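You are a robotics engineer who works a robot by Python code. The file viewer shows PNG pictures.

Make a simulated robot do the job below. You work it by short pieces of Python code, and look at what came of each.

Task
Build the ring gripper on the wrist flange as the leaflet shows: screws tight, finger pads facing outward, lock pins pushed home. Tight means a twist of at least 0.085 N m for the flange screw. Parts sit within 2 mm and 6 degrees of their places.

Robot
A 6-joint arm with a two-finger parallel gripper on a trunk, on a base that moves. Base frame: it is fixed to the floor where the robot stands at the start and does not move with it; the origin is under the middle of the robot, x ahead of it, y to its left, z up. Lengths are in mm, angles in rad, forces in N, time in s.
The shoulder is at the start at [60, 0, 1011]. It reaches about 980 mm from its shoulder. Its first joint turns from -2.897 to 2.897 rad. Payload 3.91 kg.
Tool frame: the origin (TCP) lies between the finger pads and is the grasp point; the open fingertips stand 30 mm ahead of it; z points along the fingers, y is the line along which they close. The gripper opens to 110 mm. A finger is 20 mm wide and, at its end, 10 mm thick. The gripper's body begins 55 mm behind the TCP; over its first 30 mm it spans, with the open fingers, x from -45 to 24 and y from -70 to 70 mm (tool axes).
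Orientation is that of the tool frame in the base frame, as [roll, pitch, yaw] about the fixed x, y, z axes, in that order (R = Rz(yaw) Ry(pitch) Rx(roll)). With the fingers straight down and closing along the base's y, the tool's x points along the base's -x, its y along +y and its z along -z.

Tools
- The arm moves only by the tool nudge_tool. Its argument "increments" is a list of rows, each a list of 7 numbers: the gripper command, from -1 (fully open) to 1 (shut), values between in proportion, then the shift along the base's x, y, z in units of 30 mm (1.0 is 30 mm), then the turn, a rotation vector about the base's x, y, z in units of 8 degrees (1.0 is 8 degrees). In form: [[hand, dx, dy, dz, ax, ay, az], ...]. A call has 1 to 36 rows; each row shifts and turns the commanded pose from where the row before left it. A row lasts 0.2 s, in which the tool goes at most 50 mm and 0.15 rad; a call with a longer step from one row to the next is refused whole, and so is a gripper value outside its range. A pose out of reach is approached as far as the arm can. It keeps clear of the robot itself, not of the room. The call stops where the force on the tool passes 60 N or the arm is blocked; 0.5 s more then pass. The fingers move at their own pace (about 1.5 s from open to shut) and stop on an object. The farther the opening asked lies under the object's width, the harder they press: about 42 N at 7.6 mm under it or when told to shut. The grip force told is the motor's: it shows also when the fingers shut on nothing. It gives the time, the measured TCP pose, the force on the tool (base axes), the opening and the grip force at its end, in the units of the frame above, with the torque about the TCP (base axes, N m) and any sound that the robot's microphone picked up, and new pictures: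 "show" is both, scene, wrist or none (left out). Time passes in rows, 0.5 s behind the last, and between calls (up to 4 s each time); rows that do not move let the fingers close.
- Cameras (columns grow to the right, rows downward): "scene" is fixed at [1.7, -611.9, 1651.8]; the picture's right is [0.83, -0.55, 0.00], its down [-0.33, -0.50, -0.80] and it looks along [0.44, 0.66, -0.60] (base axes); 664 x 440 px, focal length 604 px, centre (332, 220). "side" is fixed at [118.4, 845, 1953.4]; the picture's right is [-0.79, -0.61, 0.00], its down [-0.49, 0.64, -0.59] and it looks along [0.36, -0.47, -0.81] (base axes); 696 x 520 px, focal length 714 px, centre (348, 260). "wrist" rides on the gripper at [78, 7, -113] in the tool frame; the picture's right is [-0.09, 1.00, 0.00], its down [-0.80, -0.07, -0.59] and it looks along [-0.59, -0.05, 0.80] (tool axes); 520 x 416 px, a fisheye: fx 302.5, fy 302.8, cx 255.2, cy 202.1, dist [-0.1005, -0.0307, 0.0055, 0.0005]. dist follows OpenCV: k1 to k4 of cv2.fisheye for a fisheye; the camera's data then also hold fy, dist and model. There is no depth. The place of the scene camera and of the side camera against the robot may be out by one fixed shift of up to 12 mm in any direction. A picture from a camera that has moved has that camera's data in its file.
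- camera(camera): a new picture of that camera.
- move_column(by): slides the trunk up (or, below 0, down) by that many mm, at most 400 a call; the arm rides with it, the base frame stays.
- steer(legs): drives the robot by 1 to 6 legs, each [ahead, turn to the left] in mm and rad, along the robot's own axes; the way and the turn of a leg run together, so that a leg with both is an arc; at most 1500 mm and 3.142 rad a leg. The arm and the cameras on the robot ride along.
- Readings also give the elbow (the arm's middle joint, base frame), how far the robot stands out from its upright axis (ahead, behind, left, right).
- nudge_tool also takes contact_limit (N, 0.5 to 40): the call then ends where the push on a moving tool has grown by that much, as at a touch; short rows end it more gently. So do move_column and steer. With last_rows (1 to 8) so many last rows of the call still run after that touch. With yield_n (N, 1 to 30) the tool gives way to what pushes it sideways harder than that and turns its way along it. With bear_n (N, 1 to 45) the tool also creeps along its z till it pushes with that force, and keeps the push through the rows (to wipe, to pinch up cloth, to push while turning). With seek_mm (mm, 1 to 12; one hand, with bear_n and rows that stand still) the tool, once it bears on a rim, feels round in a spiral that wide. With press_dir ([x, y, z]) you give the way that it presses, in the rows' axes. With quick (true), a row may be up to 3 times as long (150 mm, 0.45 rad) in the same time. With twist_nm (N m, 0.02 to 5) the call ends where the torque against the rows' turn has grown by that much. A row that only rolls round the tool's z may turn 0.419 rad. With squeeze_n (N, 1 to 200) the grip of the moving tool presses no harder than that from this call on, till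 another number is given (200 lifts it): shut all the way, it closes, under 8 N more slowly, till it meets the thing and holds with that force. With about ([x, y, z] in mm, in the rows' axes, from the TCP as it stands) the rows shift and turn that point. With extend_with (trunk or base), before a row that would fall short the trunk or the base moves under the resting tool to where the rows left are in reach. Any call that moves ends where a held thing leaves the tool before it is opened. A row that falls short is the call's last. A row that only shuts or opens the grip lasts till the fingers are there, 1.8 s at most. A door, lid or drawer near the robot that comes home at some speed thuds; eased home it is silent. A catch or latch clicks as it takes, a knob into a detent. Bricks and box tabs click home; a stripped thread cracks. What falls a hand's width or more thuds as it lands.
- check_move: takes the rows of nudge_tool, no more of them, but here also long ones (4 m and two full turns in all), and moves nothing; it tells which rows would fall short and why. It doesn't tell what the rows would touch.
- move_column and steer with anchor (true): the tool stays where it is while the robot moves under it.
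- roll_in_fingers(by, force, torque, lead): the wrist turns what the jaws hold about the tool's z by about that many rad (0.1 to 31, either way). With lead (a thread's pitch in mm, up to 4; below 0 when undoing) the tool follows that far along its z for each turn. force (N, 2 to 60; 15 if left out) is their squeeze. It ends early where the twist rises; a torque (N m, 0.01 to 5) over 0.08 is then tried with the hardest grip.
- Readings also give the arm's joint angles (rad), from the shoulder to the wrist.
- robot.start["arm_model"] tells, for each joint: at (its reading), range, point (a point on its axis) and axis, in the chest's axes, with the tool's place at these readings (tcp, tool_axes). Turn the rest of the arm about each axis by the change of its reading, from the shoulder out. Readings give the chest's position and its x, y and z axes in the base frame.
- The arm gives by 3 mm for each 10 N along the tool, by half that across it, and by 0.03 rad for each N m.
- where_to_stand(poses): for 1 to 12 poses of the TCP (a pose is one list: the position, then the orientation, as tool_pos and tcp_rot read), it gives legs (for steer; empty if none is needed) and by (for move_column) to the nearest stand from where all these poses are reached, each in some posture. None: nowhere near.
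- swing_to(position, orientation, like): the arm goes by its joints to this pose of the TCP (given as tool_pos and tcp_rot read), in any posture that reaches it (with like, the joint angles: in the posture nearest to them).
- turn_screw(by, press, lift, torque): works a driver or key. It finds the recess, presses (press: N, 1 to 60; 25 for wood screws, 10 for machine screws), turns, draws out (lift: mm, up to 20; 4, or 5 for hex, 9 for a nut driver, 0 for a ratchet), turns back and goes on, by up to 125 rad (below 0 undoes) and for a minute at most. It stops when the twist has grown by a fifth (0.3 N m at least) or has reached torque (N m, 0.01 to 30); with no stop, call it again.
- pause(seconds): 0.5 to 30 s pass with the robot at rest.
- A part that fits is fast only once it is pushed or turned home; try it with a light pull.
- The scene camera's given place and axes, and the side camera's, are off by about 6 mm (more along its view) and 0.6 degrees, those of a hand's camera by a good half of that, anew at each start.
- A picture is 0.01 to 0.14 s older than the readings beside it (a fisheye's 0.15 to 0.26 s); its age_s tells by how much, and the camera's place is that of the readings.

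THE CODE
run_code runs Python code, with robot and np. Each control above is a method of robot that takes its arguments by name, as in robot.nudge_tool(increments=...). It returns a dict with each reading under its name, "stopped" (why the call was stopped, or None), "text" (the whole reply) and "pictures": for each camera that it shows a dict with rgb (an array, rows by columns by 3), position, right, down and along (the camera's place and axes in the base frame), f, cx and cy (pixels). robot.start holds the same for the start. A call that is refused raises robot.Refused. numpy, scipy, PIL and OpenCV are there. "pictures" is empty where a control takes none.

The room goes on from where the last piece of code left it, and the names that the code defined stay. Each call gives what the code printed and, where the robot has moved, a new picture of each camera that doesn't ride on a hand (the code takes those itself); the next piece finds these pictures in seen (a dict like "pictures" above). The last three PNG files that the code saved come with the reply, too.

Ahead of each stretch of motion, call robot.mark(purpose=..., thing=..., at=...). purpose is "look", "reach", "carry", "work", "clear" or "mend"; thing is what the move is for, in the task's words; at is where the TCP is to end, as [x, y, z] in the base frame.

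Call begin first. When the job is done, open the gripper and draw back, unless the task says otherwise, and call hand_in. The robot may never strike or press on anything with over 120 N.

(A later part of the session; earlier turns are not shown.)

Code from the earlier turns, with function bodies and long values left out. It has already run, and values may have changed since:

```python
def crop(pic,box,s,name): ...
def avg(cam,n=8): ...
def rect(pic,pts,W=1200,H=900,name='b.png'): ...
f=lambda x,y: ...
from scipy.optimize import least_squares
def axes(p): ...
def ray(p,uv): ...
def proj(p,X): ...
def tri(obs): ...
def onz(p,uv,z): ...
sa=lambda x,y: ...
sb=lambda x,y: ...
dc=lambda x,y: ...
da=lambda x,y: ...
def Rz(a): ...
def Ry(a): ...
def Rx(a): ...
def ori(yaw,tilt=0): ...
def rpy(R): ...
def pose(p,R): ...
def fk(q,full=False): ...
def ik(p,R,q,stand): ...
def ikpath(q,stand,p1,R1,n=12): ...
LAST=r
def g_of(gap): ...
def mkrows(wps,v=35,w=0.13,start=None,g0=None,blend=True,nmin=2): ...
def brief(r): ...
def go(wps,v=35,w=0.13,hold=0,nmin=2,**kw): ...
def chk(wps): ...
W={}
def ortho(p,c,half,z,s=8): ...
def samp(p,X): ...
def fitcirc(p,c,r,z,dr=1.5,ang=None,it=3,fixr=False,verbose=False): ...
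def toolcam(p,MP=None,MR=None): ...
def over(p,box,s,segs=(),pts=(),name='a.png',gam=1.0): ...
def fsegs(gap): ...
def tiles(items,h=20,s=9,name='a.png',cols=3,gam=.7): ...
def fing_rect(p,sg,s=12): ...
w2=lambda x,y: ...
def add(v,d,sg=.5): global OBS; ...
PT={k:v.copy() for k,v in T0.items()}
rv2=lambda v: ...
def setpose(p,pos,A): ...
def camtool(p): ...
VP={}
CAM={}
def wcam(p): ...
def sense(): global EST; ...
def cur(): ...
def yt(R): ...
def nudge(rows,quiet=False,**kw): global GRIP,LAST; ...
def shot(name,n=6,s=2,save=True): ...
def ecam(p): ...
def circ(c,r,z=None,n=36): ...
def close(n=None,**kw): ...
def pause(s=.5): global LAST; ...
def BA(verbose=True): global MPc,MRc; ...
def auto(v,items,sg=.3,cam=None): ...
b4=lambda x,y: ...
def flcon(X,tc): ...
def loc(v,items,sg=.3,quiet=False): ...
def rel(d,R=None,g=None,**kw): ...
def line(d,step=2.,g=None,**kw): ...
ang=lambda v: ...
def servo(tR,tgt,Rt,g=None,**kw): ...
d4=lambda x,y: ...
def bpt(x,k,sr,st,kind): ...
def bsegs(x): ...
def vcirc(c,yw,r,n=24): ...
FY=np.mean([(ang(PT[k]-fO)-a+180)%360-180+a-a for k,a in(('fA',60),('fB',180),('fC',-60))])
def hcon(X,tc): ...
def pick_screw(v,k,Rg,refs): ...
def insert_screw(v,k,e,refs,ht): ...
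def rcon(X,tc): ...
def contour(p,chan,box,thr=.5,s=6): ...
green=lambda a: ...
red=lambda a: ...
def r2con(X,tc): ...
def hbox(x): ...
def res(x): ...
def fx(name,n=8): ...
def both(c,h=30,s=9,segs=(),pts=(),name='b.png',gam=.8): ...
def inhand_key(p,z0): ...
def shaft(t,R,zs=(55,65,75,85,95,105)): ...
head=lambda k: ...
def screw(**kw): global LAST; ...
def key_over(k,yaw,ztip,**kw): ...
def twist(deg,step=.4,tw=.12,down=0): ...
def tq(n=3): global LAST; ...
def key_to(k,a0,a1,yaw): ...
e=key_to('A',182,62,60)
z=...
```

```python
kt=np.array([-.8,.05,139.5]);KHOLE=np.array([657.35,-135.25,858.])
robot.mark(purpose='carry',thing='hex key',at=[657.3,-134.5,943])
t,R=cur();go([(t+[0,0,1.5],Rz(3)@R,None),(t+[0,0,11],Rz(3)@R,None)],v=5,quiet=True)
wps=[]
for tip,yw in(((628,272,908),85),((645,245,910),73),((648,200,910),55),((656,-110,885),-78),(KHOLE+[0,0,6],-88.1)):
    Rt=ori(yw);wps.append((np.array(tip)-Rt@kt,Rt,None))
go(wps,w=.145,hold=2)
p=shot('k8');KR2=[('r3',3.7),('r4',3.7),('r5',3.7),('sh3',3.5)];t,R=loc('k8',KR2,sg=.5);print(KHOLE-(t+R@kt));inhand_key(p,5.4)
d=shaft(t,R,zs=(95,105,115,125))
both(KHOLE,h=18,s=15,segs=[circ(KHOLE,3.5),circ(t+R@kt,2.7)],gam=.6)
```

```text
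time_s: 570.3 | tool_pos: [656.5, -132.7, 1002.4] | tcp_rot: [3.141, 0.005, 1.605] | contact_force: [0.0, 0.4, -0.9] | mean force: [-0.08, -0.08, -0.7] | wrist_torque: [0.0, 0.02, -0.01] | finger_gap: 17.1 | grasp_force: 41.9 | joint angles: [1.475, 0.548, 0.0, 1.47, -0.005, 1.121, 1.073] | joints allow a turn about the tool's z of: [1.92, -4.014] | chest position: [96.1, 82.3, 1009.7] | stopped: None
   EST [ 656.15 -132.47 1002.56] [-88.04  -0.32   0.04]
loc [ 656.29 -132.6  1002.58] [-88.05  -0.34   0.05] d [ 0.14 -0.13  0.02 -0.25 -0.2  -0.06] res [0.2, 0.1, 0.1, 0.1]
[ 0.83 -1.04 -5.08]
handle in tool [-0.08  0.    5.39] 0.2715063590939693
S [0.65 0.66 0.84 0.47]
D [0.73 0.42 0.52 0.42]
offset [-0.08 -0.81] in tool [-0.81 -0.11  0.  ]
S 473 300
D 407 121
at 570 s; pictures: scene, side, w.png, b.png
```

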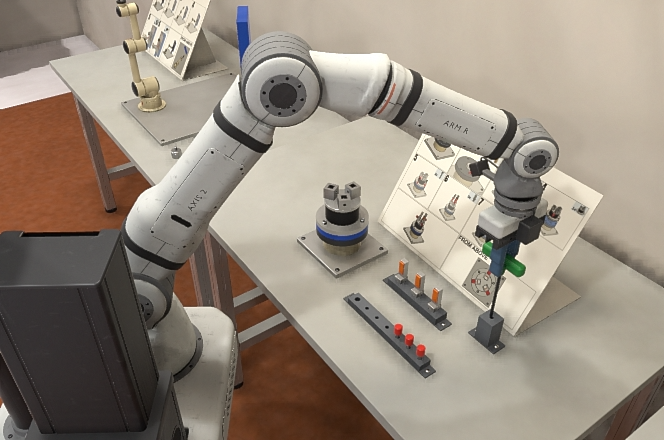

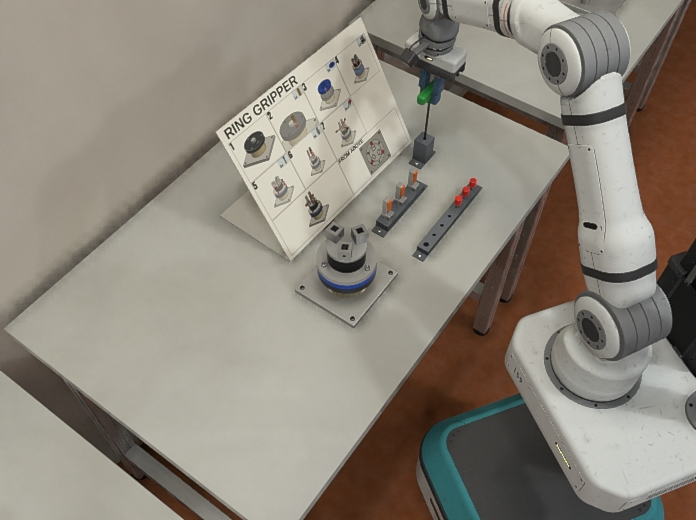

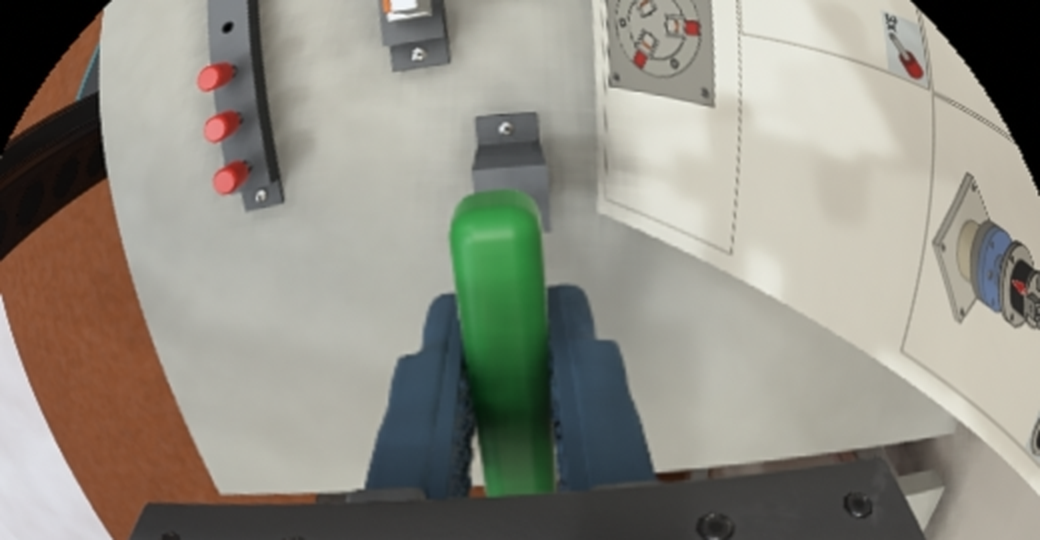

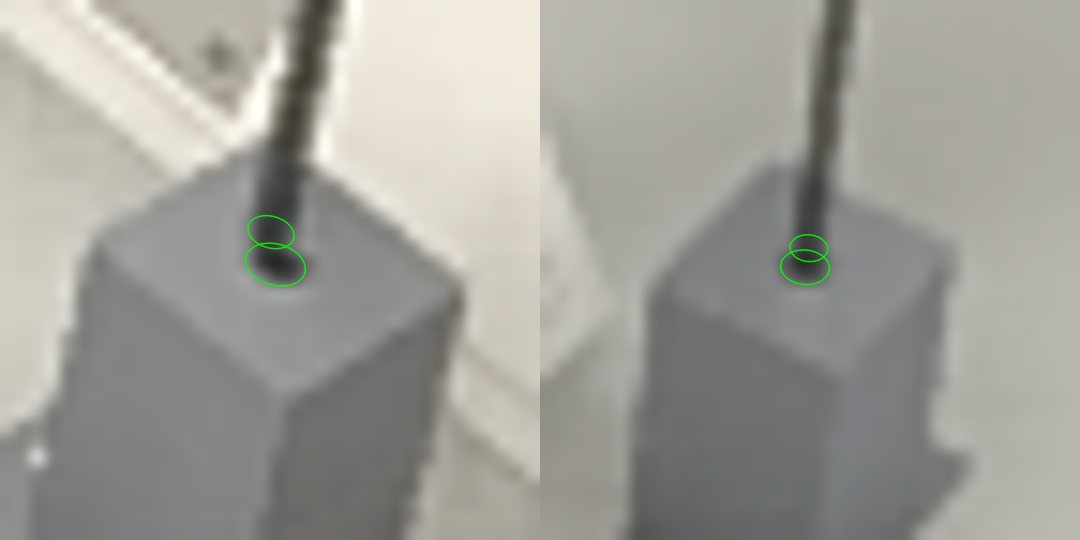

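```python
KHOLE=np.array([657.55,-135.4,858.]);Rt=ori(-88.1)
servo(VP['k8'],KHOLE+[-.15,.15,2.3]-Rt@kt,Rt,v=4,hold=2)
p=shot('k9',save=False);t,R=loc('k9',KR2,sg=.5);e=KHOLE-(t+R@kt);print(e)
if np.hypot(*e[:2])<1.3:
    line([0,0,-9],2,first=[.6*e[0],.6*e[1],0],contact_limit=4)
    if not LAST['stopped']: line([0,0,942-cur()[0][2]],4.5,contact_limit=5)
```

```text
time_s: 571.4 | tool_pos: [659.1, -134.7, 998.7] | tcp_rot: [-3.137, 0.002, 1.606] | contact_force: [0.1, -0.6, 0.0] | mean force: [0.0, -0.52, -0.55] | wrist_torque: [-0.03, 0.04, 0.01] | finger_gap: 17.1 | grasp_force: 42.3 | joint angles: [1.477, 0.562, 0.0, 1.452, -0.003, 1.131, 1.072] | joints allow a turn about the tool's z of: [1.92, -4.014] | chest position: [96.0, 82.2, 1009.7] | stopped: None
   EST [ 658.38 -134.42  999.6 ] [-88.11  -0.02  -0.31]
loc [ 658.32 -134.58  999.7 ] [-88.09  -0.03  -0.32] d [-0.06 -0.15  0.1  -0.15  0.23  0.38] res [0.1, 0.1, 0.2, 0.4]
[-0.07  0.08 -2.21]
time_s: 572.8 | tool_pos: [658.8, -133.8, 990.8] | tcp_rot: [-3.137, 0.002, 1.606] | contact_force: [0.6, -0.4, -0.9] | wrist_torque: [-0.03, 0.01, 0.0] | finger_gap: 17.1 | grasp_force: 41.9 | joint angles: [1.475, 0.571, 0.0, 1.464, -0.003, 1.112, 1.073] | joints allow a turn about the tool's z of: [1.92, -4.014] | chest position: [96.1, 82.3, 1009.7] | stopped: None
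   EST [ 659.11 -133.57  990.56] [-88.09  -0.03  -0.34]
time_s: 575.3 | tool_pos: [658.1, -136.3, 943.5] | tcp_rot: [3.14, -0.001, 1.605] | contact_force: [-0.3, 0.2, -0.9] | wrist_torque: [0.0, -0.01, 0.0] | finger_gap: 17.1 | grasp_force: 41.3 | joint angles: [1.48, 0.614, 0.0, 1.525, 0.002, 1.0, 1.065] | joints allow a turn about the tool's z of: [1.92, -4.014] | chest position: [96.0, 82.3, 1009.7] | stopped: None
   EST [ 657.67 -135.32  943.8 ] [-88.07   0.06   0.12]
at 575 s; pictures: scene, side
```

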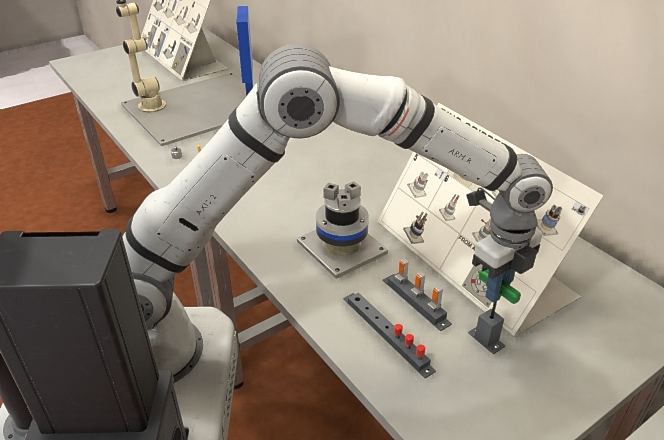

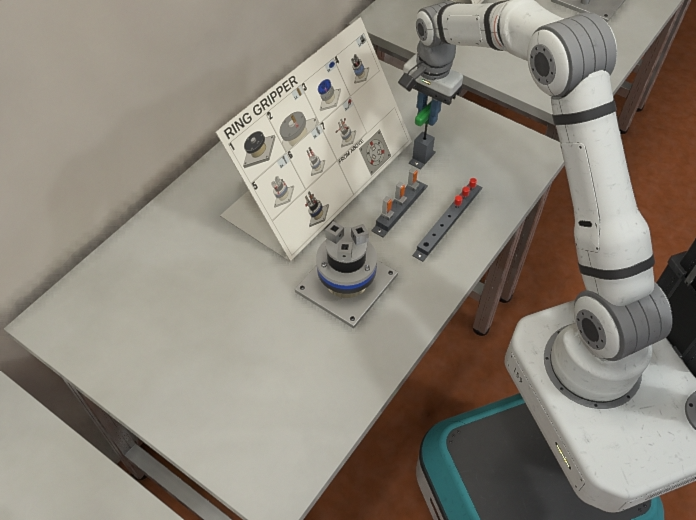

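```python
RY=1.85
def fpt(x,k,u,v,z):  # u toward the pad, v left of it, origin: blade's back top edge middle
    return np.array([x[0],x[1],0])+Rz(RY)@[0,-x[2]*k,0]+Rz(180+RY)@[u,v,0]+[0,0,z]
e45=lambda x,y:np.array((25+x/4.5-.5,y/4.5-.5));a7=lambda x,y:np.array((340+x/7-.5,90+y/7-.5))
# v=+1 is toward -y
ob=[('e1',0,'tb',1,e45(240,972)),('e1',0,'tf',1,e45(289,962)),('e1',0,'tf',-1,e45(324,1042)),('e1',0,'lf',1,e45(432,792)),('e1',0,'lf',-1,e45(460,890)),
('e1',1,'tb',1,e45(123,665)),('e1',1,'tf',1,e45(171,652)),('e1',1,'tf',-1,e45(201,743)),('e1',1,'tb',-1,e45(152,760)),('e1',1,'lf',1,e45(354,494)),('e1',1,'lf',-1,e45(376,616)),
('e1',2,'tf',1,e45(100,307)),('e1',2,'tf',-1,e45(111,401)),('e1',2,'lf',1,e45(300,203)),('e1',2,'lf',-1,e45(311,310)),
('a2',0,'tb',-1,a7(623,657)),('a2',0,'tf',-1,a7(538,660)),('a2',0,'tf',1,a7(507,781)),('a2',0,'tb',1,a7(598,783)),('a2',0,'lf',-1,a7(299,431)),('a2',0,'lf',1,a7(280,585))]
def fp2(x,k,kind,sv):
    u={'tb':0,'tf':x[3],'lf':x[4]}[kind];return fpt(x,k,u,sv*(x[8] if kind=='lf' else x[5]),x[7] if kind=='lf' else x[6])
s=least_squares(lambda x:np.concatenate([proj(CAM[o[0]],fp2(x,*o[1:4]))-o[4] for o in ob]),[621,62,48,10,22,8,871,828,9],loss='soft_l1');FM=s.x;print(FM,np.sqrt((s.fun**2).mean()))
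def box(f,u0,u1,v,z0,z1):
    S=[[f(u,w,z) for u,w in((u0,v),(u1,v),(u1,-v),(u0,-v),(u0,v))] for z in(z0,z1)]
    return S+[[f(u,w,z0),f(u,w,z1)] for u in(u0,u1) for w in(v,-v)]
sg=[]
for k in (1,):
    f=lambda u,v,z:fpt(FM,k,u,v,z);sg+=box(f,0,FM[3],FM[5],FM[7],FM[6])+box(f,0,FM[4],FM[8],FM[7]-6,FM[7])
over(CAM['g1'],(375,5,480,225),5,sg,gam=.7)
over(CAM['S'],np.array((385,252,450,320)),15,sg,name='b.png',gam=.7)
over(CAM['f2'],np.array((20,165,130,240)),9,sg,name='c.png',gam=.7);
```

```text
[621.69  61.58  48.03  10.06  19.48   6.7  869.59 830.87   8.99] 0.5778931434275758
at 575 s; pictures: a.png, b.png, c.png
```

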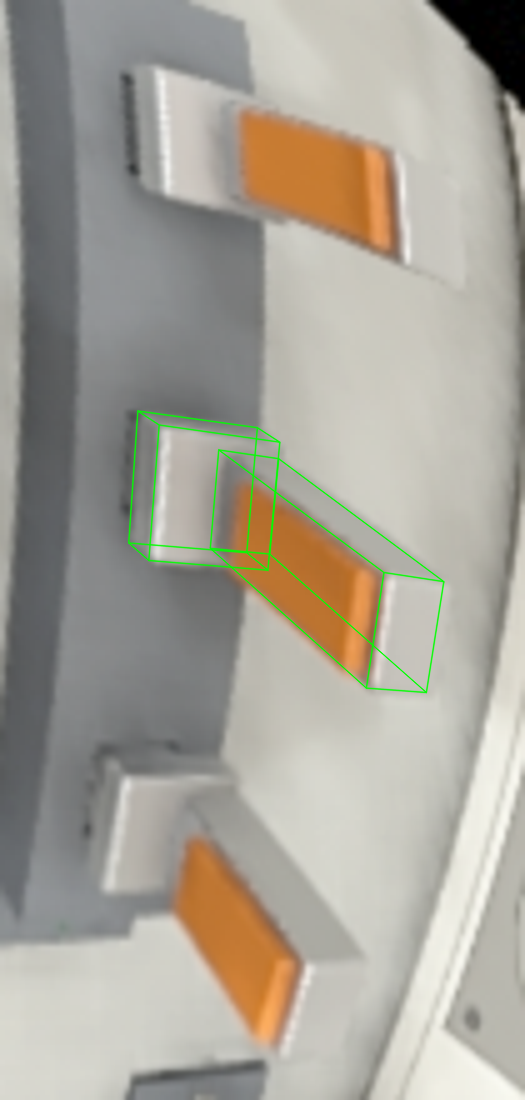

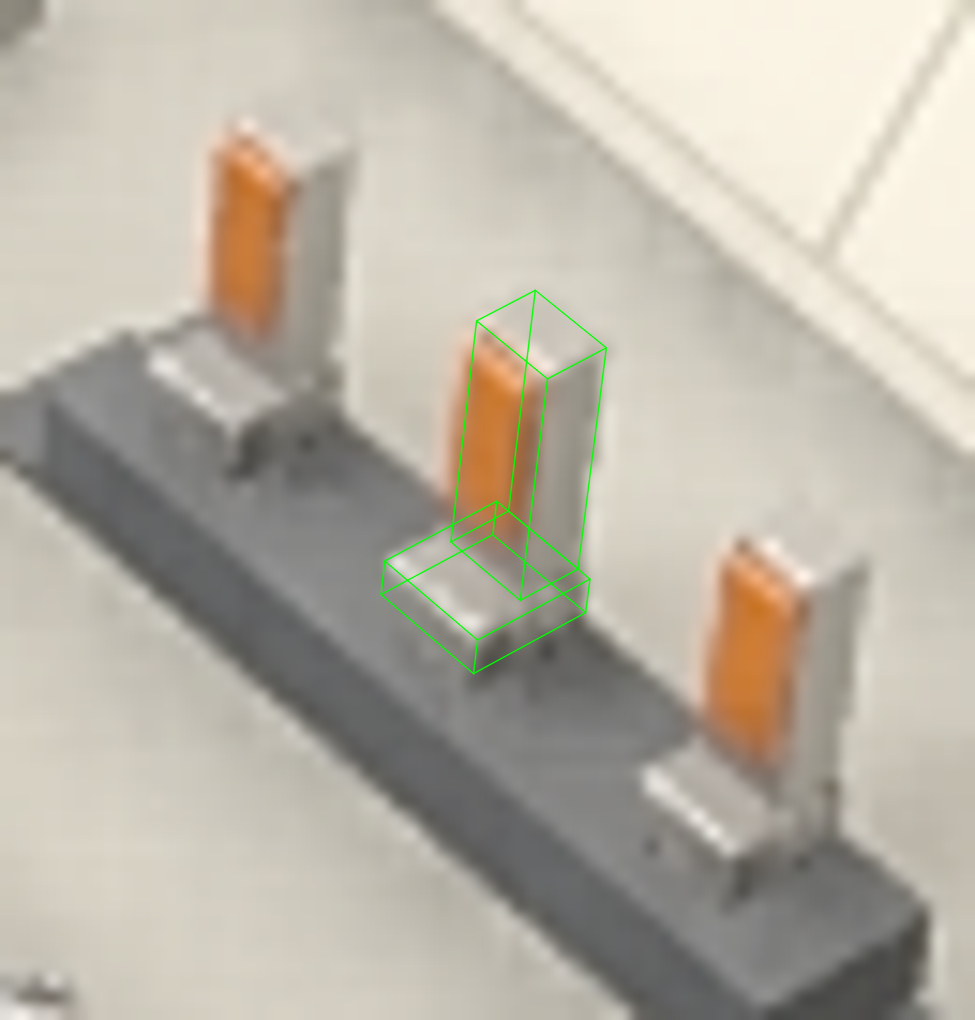

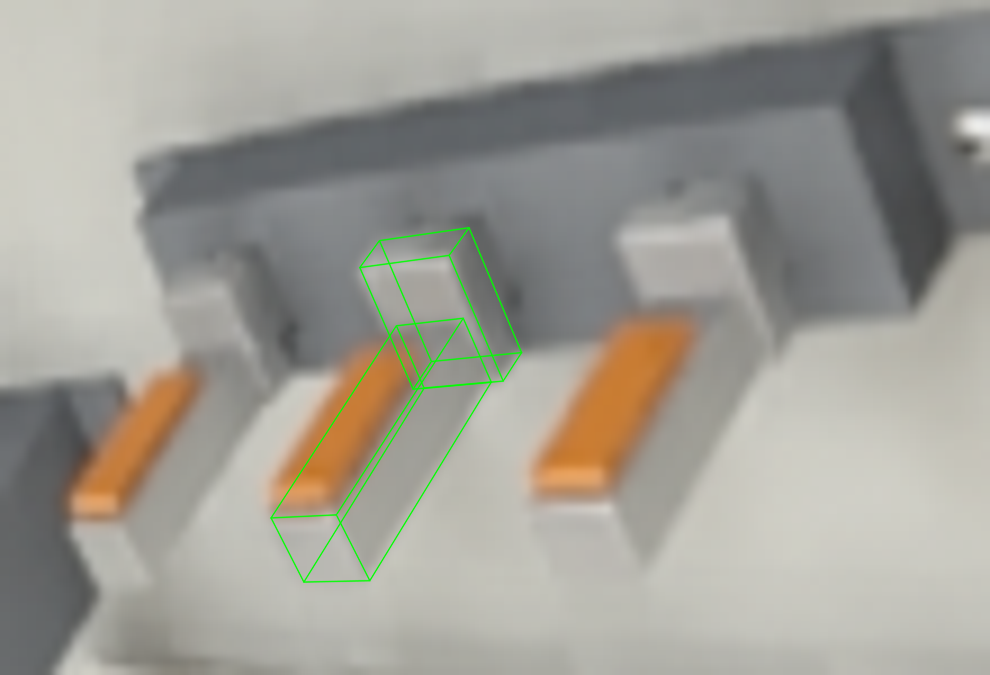

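```python
mid=(PT['r2']+PT['r4'])/2;print(PT['r2'],PT['r4'],ang(PT['r2']-PT['r4']))
TG=[np.r_[(mid+Rz(RY)@[0,48*(1-k),0])[:2],803.] for k in range(3)];print(TG,[fpt(FM,k,0,0,0) for k in range(3)])
robot.mark(purpose='clear',thing='hex key',at=[657,-135,990])
nudge([[1,0,0,-1/30,0,0,0],[g_of(28),0,0,0,0,0,0]])
Rg=ori(RY-180);tg=TG[2]+Rz(RY)@[5,0,0];tg[2]=876
robot.mark(purpose='reach',thing='finger 1',at=list(map(float,tg)))
t,R=cur()
wps=[(t+[0,0,46],None,None),([650,-110,992],ori(-100),None),([620,-36,950],ori(-172),None),(tg+[0,0,34],Rg,None)]
chk(wps);go(wps,w=.145,hold=2)
p=shot('m1');cam=ecam(p)
def fsegs2(k):
    f=lambda u,v,z:fpt(FM,k,u,v,z);return box(f,0,FM[3],7,FM[7],FM[6])+box(f,0,20,9,FM[7]-6,FM[7])
over(cam,(110,90,330,220),5,fsegs2(2)+fsegs2(1),[PT['r4']],gam=.8);
```

```text
[609.97  91.66 803.44] [614.57 -64.61 803.31] 91.68575327461939
[array([610.72,  61.5 , 803.  ]), array([612.27,  13.53, 803.  ]), array([613.82, -34.45, 803.  ])] [array([621.69,  61.58,   0.  ]), array([623.24,  13.57,   0.  ]), array([624.79, -34.43,   0.  ])]
time_s: 576.0 | tool_pos: [658.2, -136.3, 943.3] | tcp_rot: [3.14, -0.001, 1.605] | contact_force: [1.2, 1.4, -0.2] | wrist_torque: [0.03, -0.06, -0.02] | finger_gap: 28.2 | grasp_force: 0.0 | joint angles: [1.48, 0.614, 0.0, 1.525, 0.002, 1.0, 1.065] | joints allow a turn about the tool's z of: [1.92, -4.014] | chest position: [95.9, 82.3, 1009.7] | stopped: None
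   EST [ 657.72 -135.32  943.64] [-88.07   0.06   0.12]
every row is in reach
time_s: 579.6 | tool_pos: [620.7, -35.4, 907.4] | tcp_rot: [3.141, 0.001, 0.032] | contact_force: [-0.4, -0.4, -0.5] | mean force: [0.27, -0.08, -0.25] | wrist_torque: [0.02, 0.02, 0.02] | finger_gap: 28.2 | grasp_force: 0.1 | joint angles: [1.34, 0.511, 0.0, 1.824, 0.0, 0.81, 2.777] | joints allow a turn about the tool's z of: [0.175, -5.76] | chest position: [95.8, 82.3, 1009.7] | stopped: None
   EST [620.66 -35.83 908.13] [-178.12   -0.13   -0.05]
at 580 s; pictures: scene, side, w.png, a.png
```

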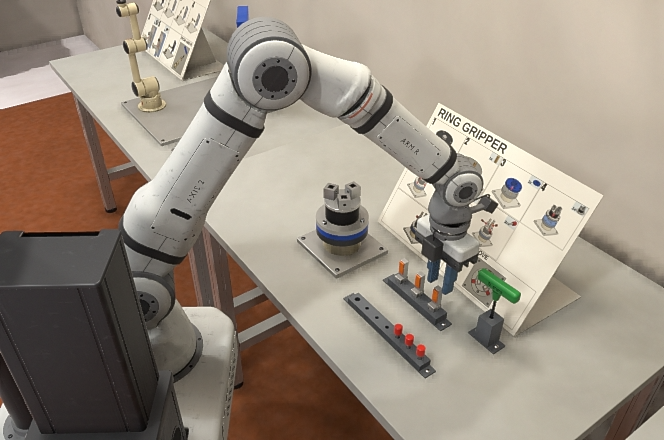

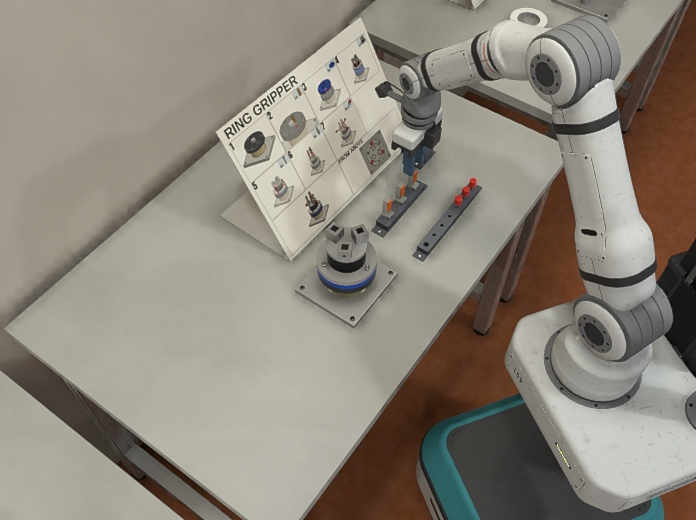

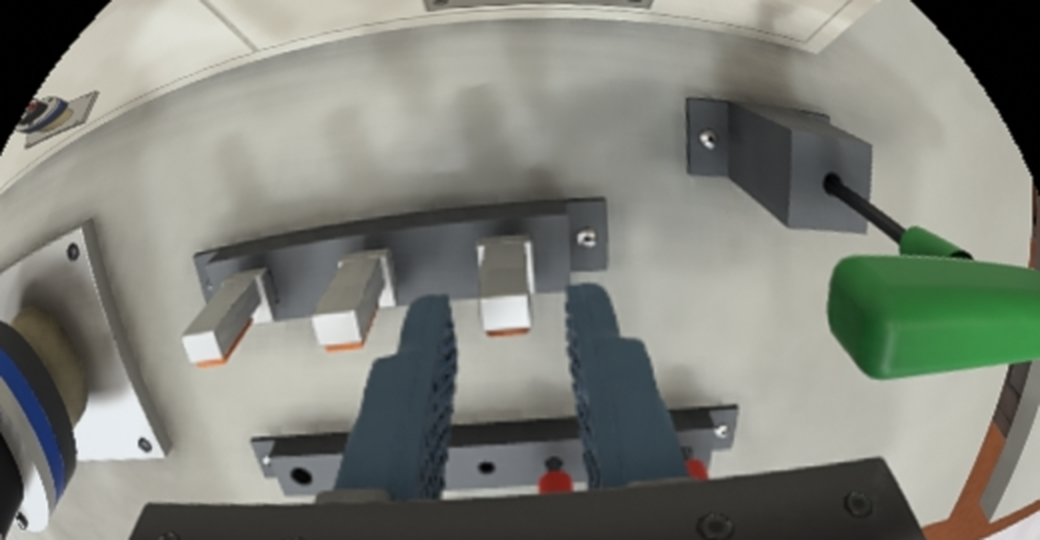

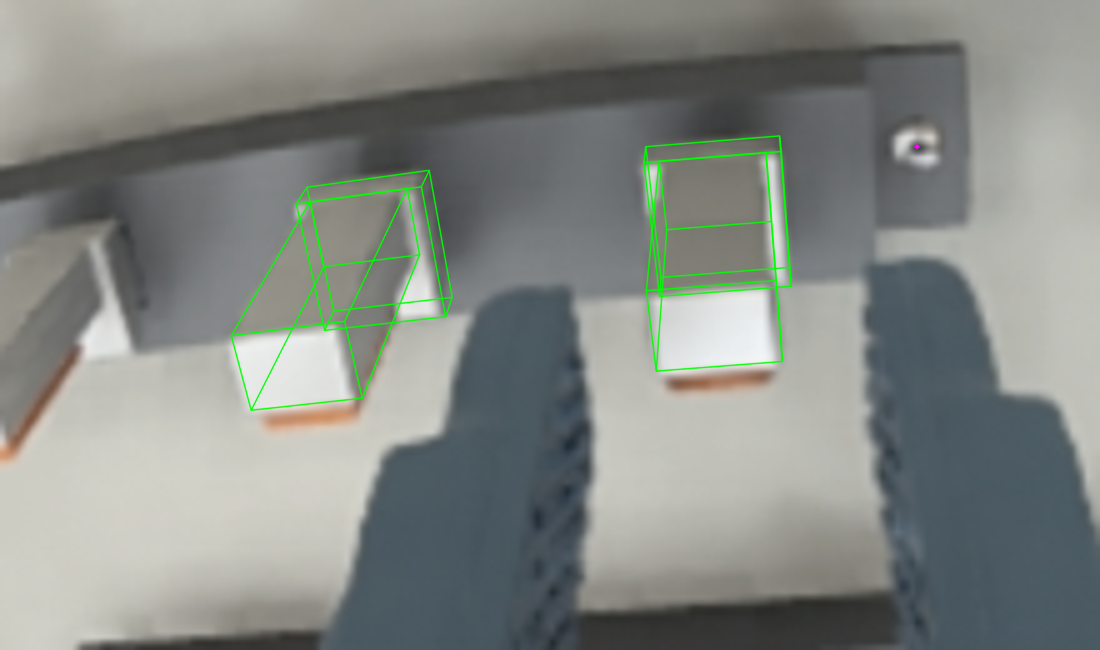

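```python
MR_=[('r4',3.7),('r5',3.7),('pl3',4.7),('dh',5.6),('sh3',3.5)]
t,R=loc('m1',MR_,sg=.4)
m5=lambda x,y:np.array((110+x/5-.5,90+y/5-.5))
ob+=[('m1',2,'tb',-1,m5(650,298)),('m1',2,'tb',1,m5(771,288)),('m1',2,'tf',-1,m5(658,378)),('m1',2,'tf',1,m5(778,368)),
('m1',1,'tb',-1,m5(233,339)),('m1',1,'tb',1,m5(341,326)),('m1',1,'tf',-1,m5(251,417)),('m1',1,'tf',1,m5(359,405))]
s=least_squares(lambda x:np.concatenate([proj(CAM[o[0]],fp2(x,*o[1:4]))-o[4] for o in ob]),FM,loss='soft_l1');FM=s.x;print(FM,np.sqrt((s.fun**2).mean()))
servo(VP['m1'],tg,Rg,v=14,hold=2)
p=shot('m2',save=False);t,R=loc('m2',MR_[:3],sg=.4);print(R.T@(TG[2]-t))
close(200)
p=shot('m3');t,R=loc('m3',MR_[:3],sg=.4);hf=R.T@(TG[2]-t);Rf=R.T@Rz(180+RY);print(hf)
over(CAM['m3'],(200,100,320,240),7,fsegs2(2),[PT['r4']],gam=.8);
```

```text
loc [620.76 -36.31 908.05] [-178.13   -0.08   -0.03] d [ 0.1  -0.48 -0.07 -0.4  -0.84 -0.22] res [0.6, 1.4, 0.3, 0.2, 0.5]
[621.35  61.54  48.13  10.05  19.13   6.68 869.9  830.91   9.01] 0.5446680622609358
time_s: 580.9 | tool_pos: [617.9, -32.6, 875.6] | tcp_rot: [-3.14, 0.003, 0.034] | contact_force: [0.4, -0.1, -0.3] | mean force: [0.15, 0.02, -0.04] | wrist_torque: [0.04, -0.04, 0.0] | finger_gap: 28.2 | grasp_force: 0.1 | joint angles: [1.335, 0.555, 0.0, 1.854, 0.0, 0.735, 2.78] | joints allow a turn about the tool's z of: [0.175, -5.76] | chest position: [95.9, 82.3, 1009.7] | stopped: None
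   EST [617.91 -32.69 875.5 ] [-178.01   -0.17   -0.05]
loc [618.19 -33.68 876.41] [-178.01   -0.15   -0.04] d [ 0.28 -0.99  0.92 -0.23 -0.25  0.02] res [0.4, 0.8, 0.3]
[-4.2   0.67 73.43]
time_s: 582.1 | tool_pos: [617.0, -33.0, 875.1] | tcp_rot: [-3.141, -0.004, 0.034] | contact_force: [1.6, -1.6, -0.5] | mean force: [0.42, -1.46, 0.25] | wrist_torque: [-0.09, -0.06, -0.04] | finger_gap: 12.9 | grasp_force: 42.1 | joint angles: [1.339, 0.553, 0.0, 1.861, 0.005, 0.726, 2.775] | joints allow a turn about the tool's z of: [0.175, -5.76] | chest position: [96.0, 82.1, 1009.7] | stopped: None
   EST [617.09 -33.34 875.19] [-178.07    0.24   -0.1 ]
loc [617.46 -34.54 875.92] [-178.07    0.26   -0.09] d [ 0.37 -1.19  0.73 -0.11 -0.34 -0.  ] res [0.2, 0.5, 0.4]
[-3.96 -0.1  72.9 ]
at 582 s; pictures: scene, side, w.png, a.png
```

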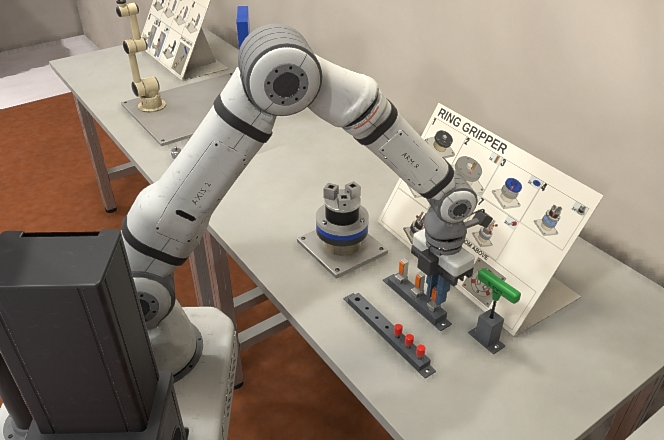

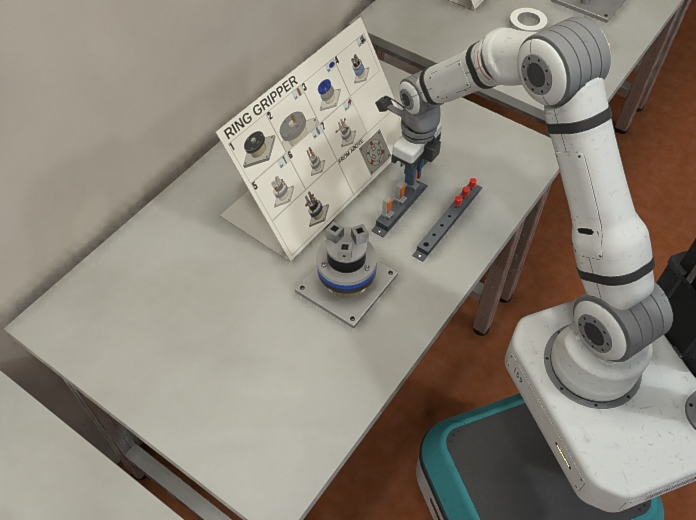

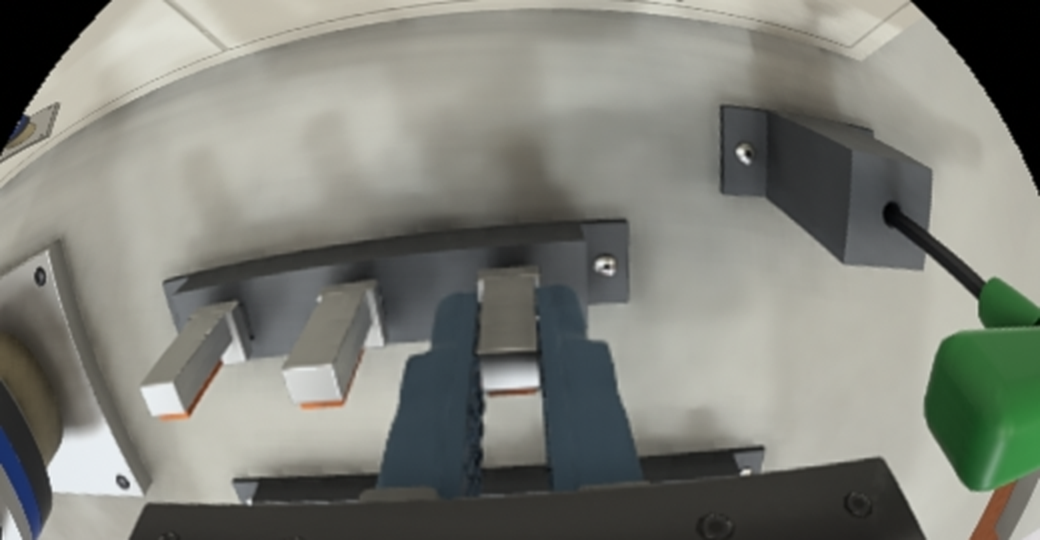

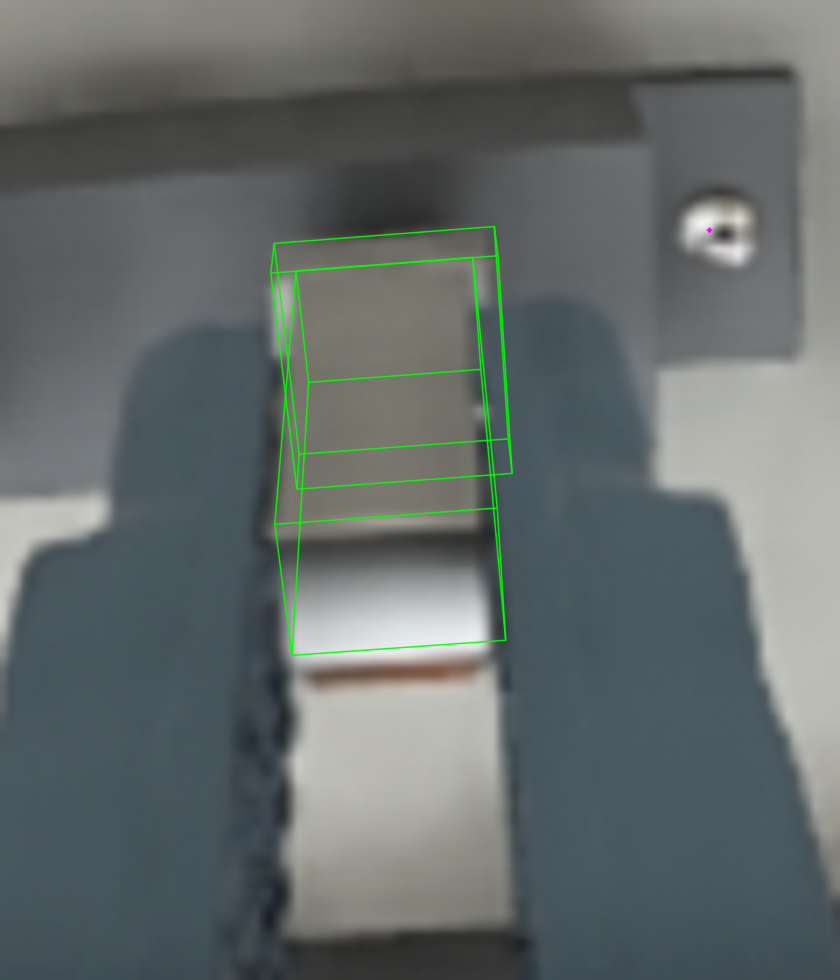

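```python
BX=np.array([585.55,233.2,FY,26.05,11.95,6.12,952.5,928.5,941.3])
Rg=Rz(FY)@Rf.T;tg=bpt(BX,0,0,0,'t')-Rg@hf;print(tg,yt(Rg))
robot.mark(purpose='carry',thing='finger 1',at=list(map(float,tg-[0,0,22])))
line([0,0,22],5.5,quiet=True);t,R=cur()
wps=[(t+[0,0,30],ori(-172),None),(t+[0,12,65],ori(-150),None),([616,90,1025],ori(-80),None),([610,200,1042],ori(-15),None),(tg+[0,0,6],Rg,None)]
go(wps,w=.145,hold=2)
p=shot('m4');cam=ecam(p);t,R=p['est']
def tang(t,R,hf,Rf,h=5.8):
    return box(lambda u,v,z:t+R@(hf+Rf@[u,v,z]),-h,h,h,0,22)
over(cam,(170,20,340,210),5.5,bsegs(BX)+tang(t,R,hf,Rf),gam=.9);
```

```text
[ 607.95  234.11 1025.42] [ 1.88  0.26 -0.09]
time_s: 588.7 | tool_pos: [609.0, 235.6, 1031.7] | tcp_rot: [3.141, 0.001, -3.107] | contact_force: [0.0, 0.7, -0.2] | mean force: [0.02, 0.79, -0.58] | wrist_torque: [-0.01, 0.01, -0.02] | finger_gap: 12.9 | grasp_force: 42.0 | joint angles: [0.801, 0.286, 0.0, 1.792, 0.0, 1.063, 0.173] | joints allow a turn about the tool's z of: [2.793, -3.142] | chest position: [96.0, 82.4, 1009.7] | stopped: None
   EST [ 608.25  235.66 1031.65] [ 1.98 -0.02  0.03]
at 589 s; pictures: scene, side, w.png, a.png
```

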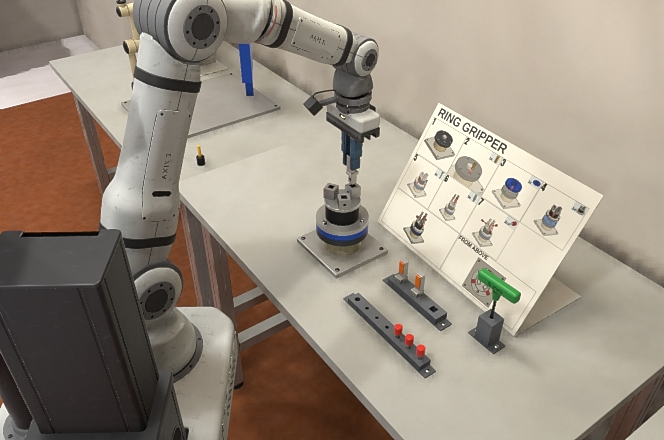

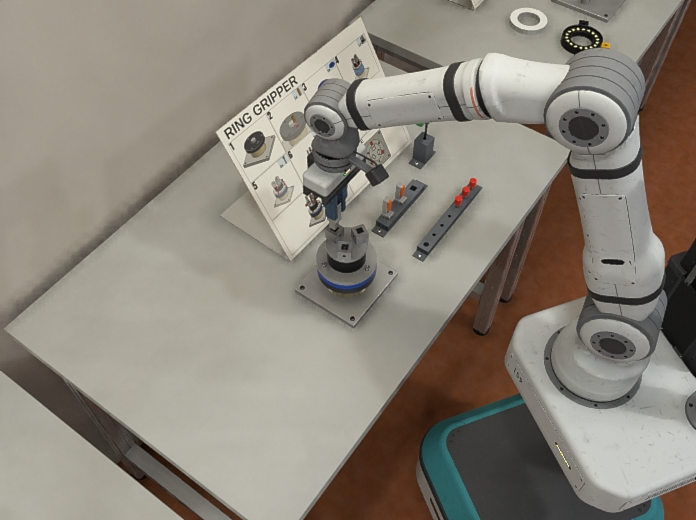

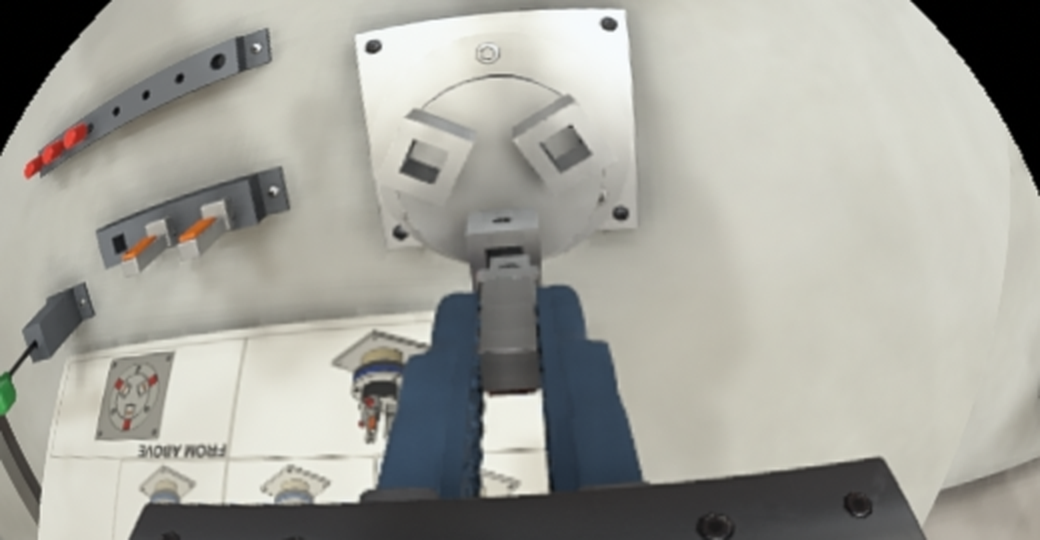

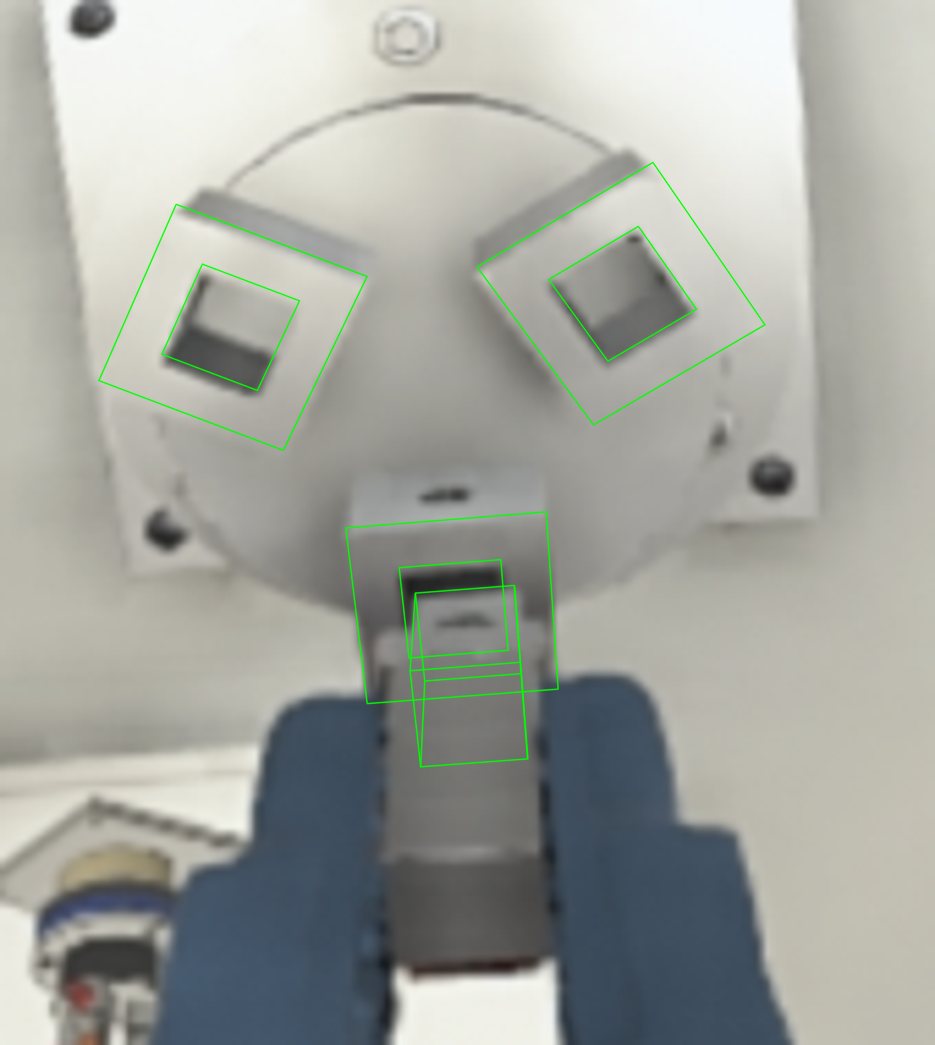

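```python
def edge(p,a,b,nrm,dr=1.5,n=9):
    t=np.linspace(-dr,dr,41);X=np.array(a)+(np.array(b)-a)*np.linspace(0,1,n)[:,None,None]+t[None,:,None]*np.array(nrm)
    G=np.linalg.norm(np.gradient(samp(p,X),axis=1),axis=2).mean(0);j=G[1:-1].argmax()+1
    w=np.clip(G-.7*G[j],0,None)*(np.abs(t-t[j])<.8);return (w@t)/w.sum(),G[j]
def fitsq(p,c,yw,h=6.12,sides=(0,1,2,3),dr=1.5):
    c=np.array(c,float)
    for it in range(2):
        A=[];b=[];o=[]
        for s in sides:
            n=Rz(yw+90*s)@[1,0,0];t=Rz(yw+90*s)@[0,1,0];d,g=edge(p,c+n*h-t*h*.7,c+n*h+t*h*.7,n,dr);w=min(1,g/3);A.append(n[:2]*w);b.append(d*w);o.append((round(d,2),round(g,1)))
        A+=[[.05,0],[0,.05]];b+=[0,0];c[:2]+=np.linalg.lstsq(np.array(A),np.array(b),rcond=None)[0]
    return c,np.array(o).tolist()
for k in range(3): PT['q%d'%k]=bpt(BX,k,0,0,'t')
auto('m4',[('pl1',4.7),('pl2',4.7),('pl4',4.7),('dh',5.6),('sh1',3.5),('sh2',3.5)]);auto('k6',[('pl2',4.7),('pl4',4.7),('dh',5.6),('sh1',3.5),('sh2',3.5)])
for v,ks in(('m4',(1,2)),('k6',(0,1,2))):
    for k in ks:
        cam=ecam(W[v]);c,o=fitsq(cam,PT['q%d'%k],FY+120*k);print(v,k,c-PT['q%d'%k],o);add(v,{'q%d'%k:proj(cam,c)},.3)
c,o=fitsq(ecam(W['m4']),PT['q0'],FY,sides=(2,));print(c-PT['q0'],o)
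add('S',{'q0':(333+177/9,177+77/9),'q2':(333+99/9,177+180/9),'q1':(318+157/12,177+117/12)},.3)
add('D',{'q0':(319+140/9,196+291/9),'q2':(319+368/9,196+310/9),'q1':(319+233/9,196+458/9)},.3)
def qcon(X,tc):
    c=(X['q0']+X['q1']+X['q2'])/3;a=X['q0']-c
    return list((X['q1']-c-Rz(120)@a)/.08)+list((X['q2']-c-Rz(240)@a)/.08)+list((c-X['fO']-[0,0,88])/[.3,.3,.3])
EXTRA=[flcon,hcon,rcon,r2con,qcon]
BA(False)
qc=(PT['q0']+PT['q1']+PT['q2'])/3;print(qc,PT['fO'],[ang(PT['q%d'%k]-qc) for k in range(3)],np.linalg.norm(PT['q0']-qc),VP['m4'][0],yt(VP['m4'][1]))
BX=np.array([qc[0],qc[1],(ang(PT['q0']-qc)+FY)/2,26.05,11.95,6.12,qc[2],qc[2]-24,qc[2]-11.2]);t,R=VP['m4']
print(PT['q0']-(t+R@hf))
over(CAM['m4'],(222,98,286,148),16,bsegs(BX)[:2]+tang(t,R,hf,Rf)[:1]+[vcirc(bpt(BX,0,-1,0,'p'),BX[2],3.2)],gam=.9)
both(PT['q0']+[0,0,15],h=18,s=15,segs=bsegs(BX)[1:2]+tang(t,R,hf,Rf))
```

```text
m4 pl1 [ 0.62 -0.88] r 4.50 e 0.14
  m4 pl2 [ 2.18 -0.63] r 4.56 e 0.12
  m4 pl4 [ 0.13 -0.16] r 4.64 e 0.11
  m4 dh [ 3.19 -0.35] r 5.51 e 0.06
  m4 sh1 [ 3.61 -0.33] r 3.37 e 0.05
  m4 sh2 [ 3.88 -0.07] r 3.32 e 0.05
  k6 pl2 [ 0.09 -0.04] r 4.57 e 0.07
  k6 pl4 [-0.1  -0.07] r 4.69 e 0.07
  k6 dh [0.11 0.06] r 5.45 e 0.09
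  k6 sh1 [0.16 0.08] r 3.31 e 0.08
  k6 sh2 [0.07 0.28] r 3.23 e 0.07
m4 1 [ 0.75 -0.26  0.  ] [[0.01, 13.0], [0.11, 5.2], [0.03, 9.5], [0.13, 8.1]]
m4 2 [ 1.06 -0.06  0.  ] [[-0.0, 15.7], [0.19, 12.1], [0.03, 5.5], [0.21, 4.2]]
k6 0 [-0.02  0.15  0.  ] [[0.03, 8.5], [0.11, 11.1], [0.03, 4.4], [0.11, 5.9]]
k6 1 [-0.16  0.3   0.  ] [[0.11, 15.1], [0.17, 4.0], [0.09, 4.1], [0.17, 15.7]]
k6 2 [-0.2   0.21  0.  ] [[0.07, 9.1], [0.17, 4.0], [0.05, 3.9], [0.17, 7.2]]
[0.75 0.02 0.  ] [[-0.0, 7.9]]
cost 78.9 mount [-0.64 -0.82  5.69 -1.57  5.96  0.41 10.16 14.64] [  75.34    5.74 -107.63]
[585.36 233.2  952.87] [585.5  232.97 864.9 ] [np.float64(1.6462032095438022), np.float64(121.66395880324953), np.float64(-118.35180097790287)] 26.049997203915385 [ 607.29  235.58 1032.07] [1.55 0.04 0.08]
[ 0.21 -1.75 -6.29]
S 335 162
D 316 205
at 589 s; pictures: a.png, b.png
```

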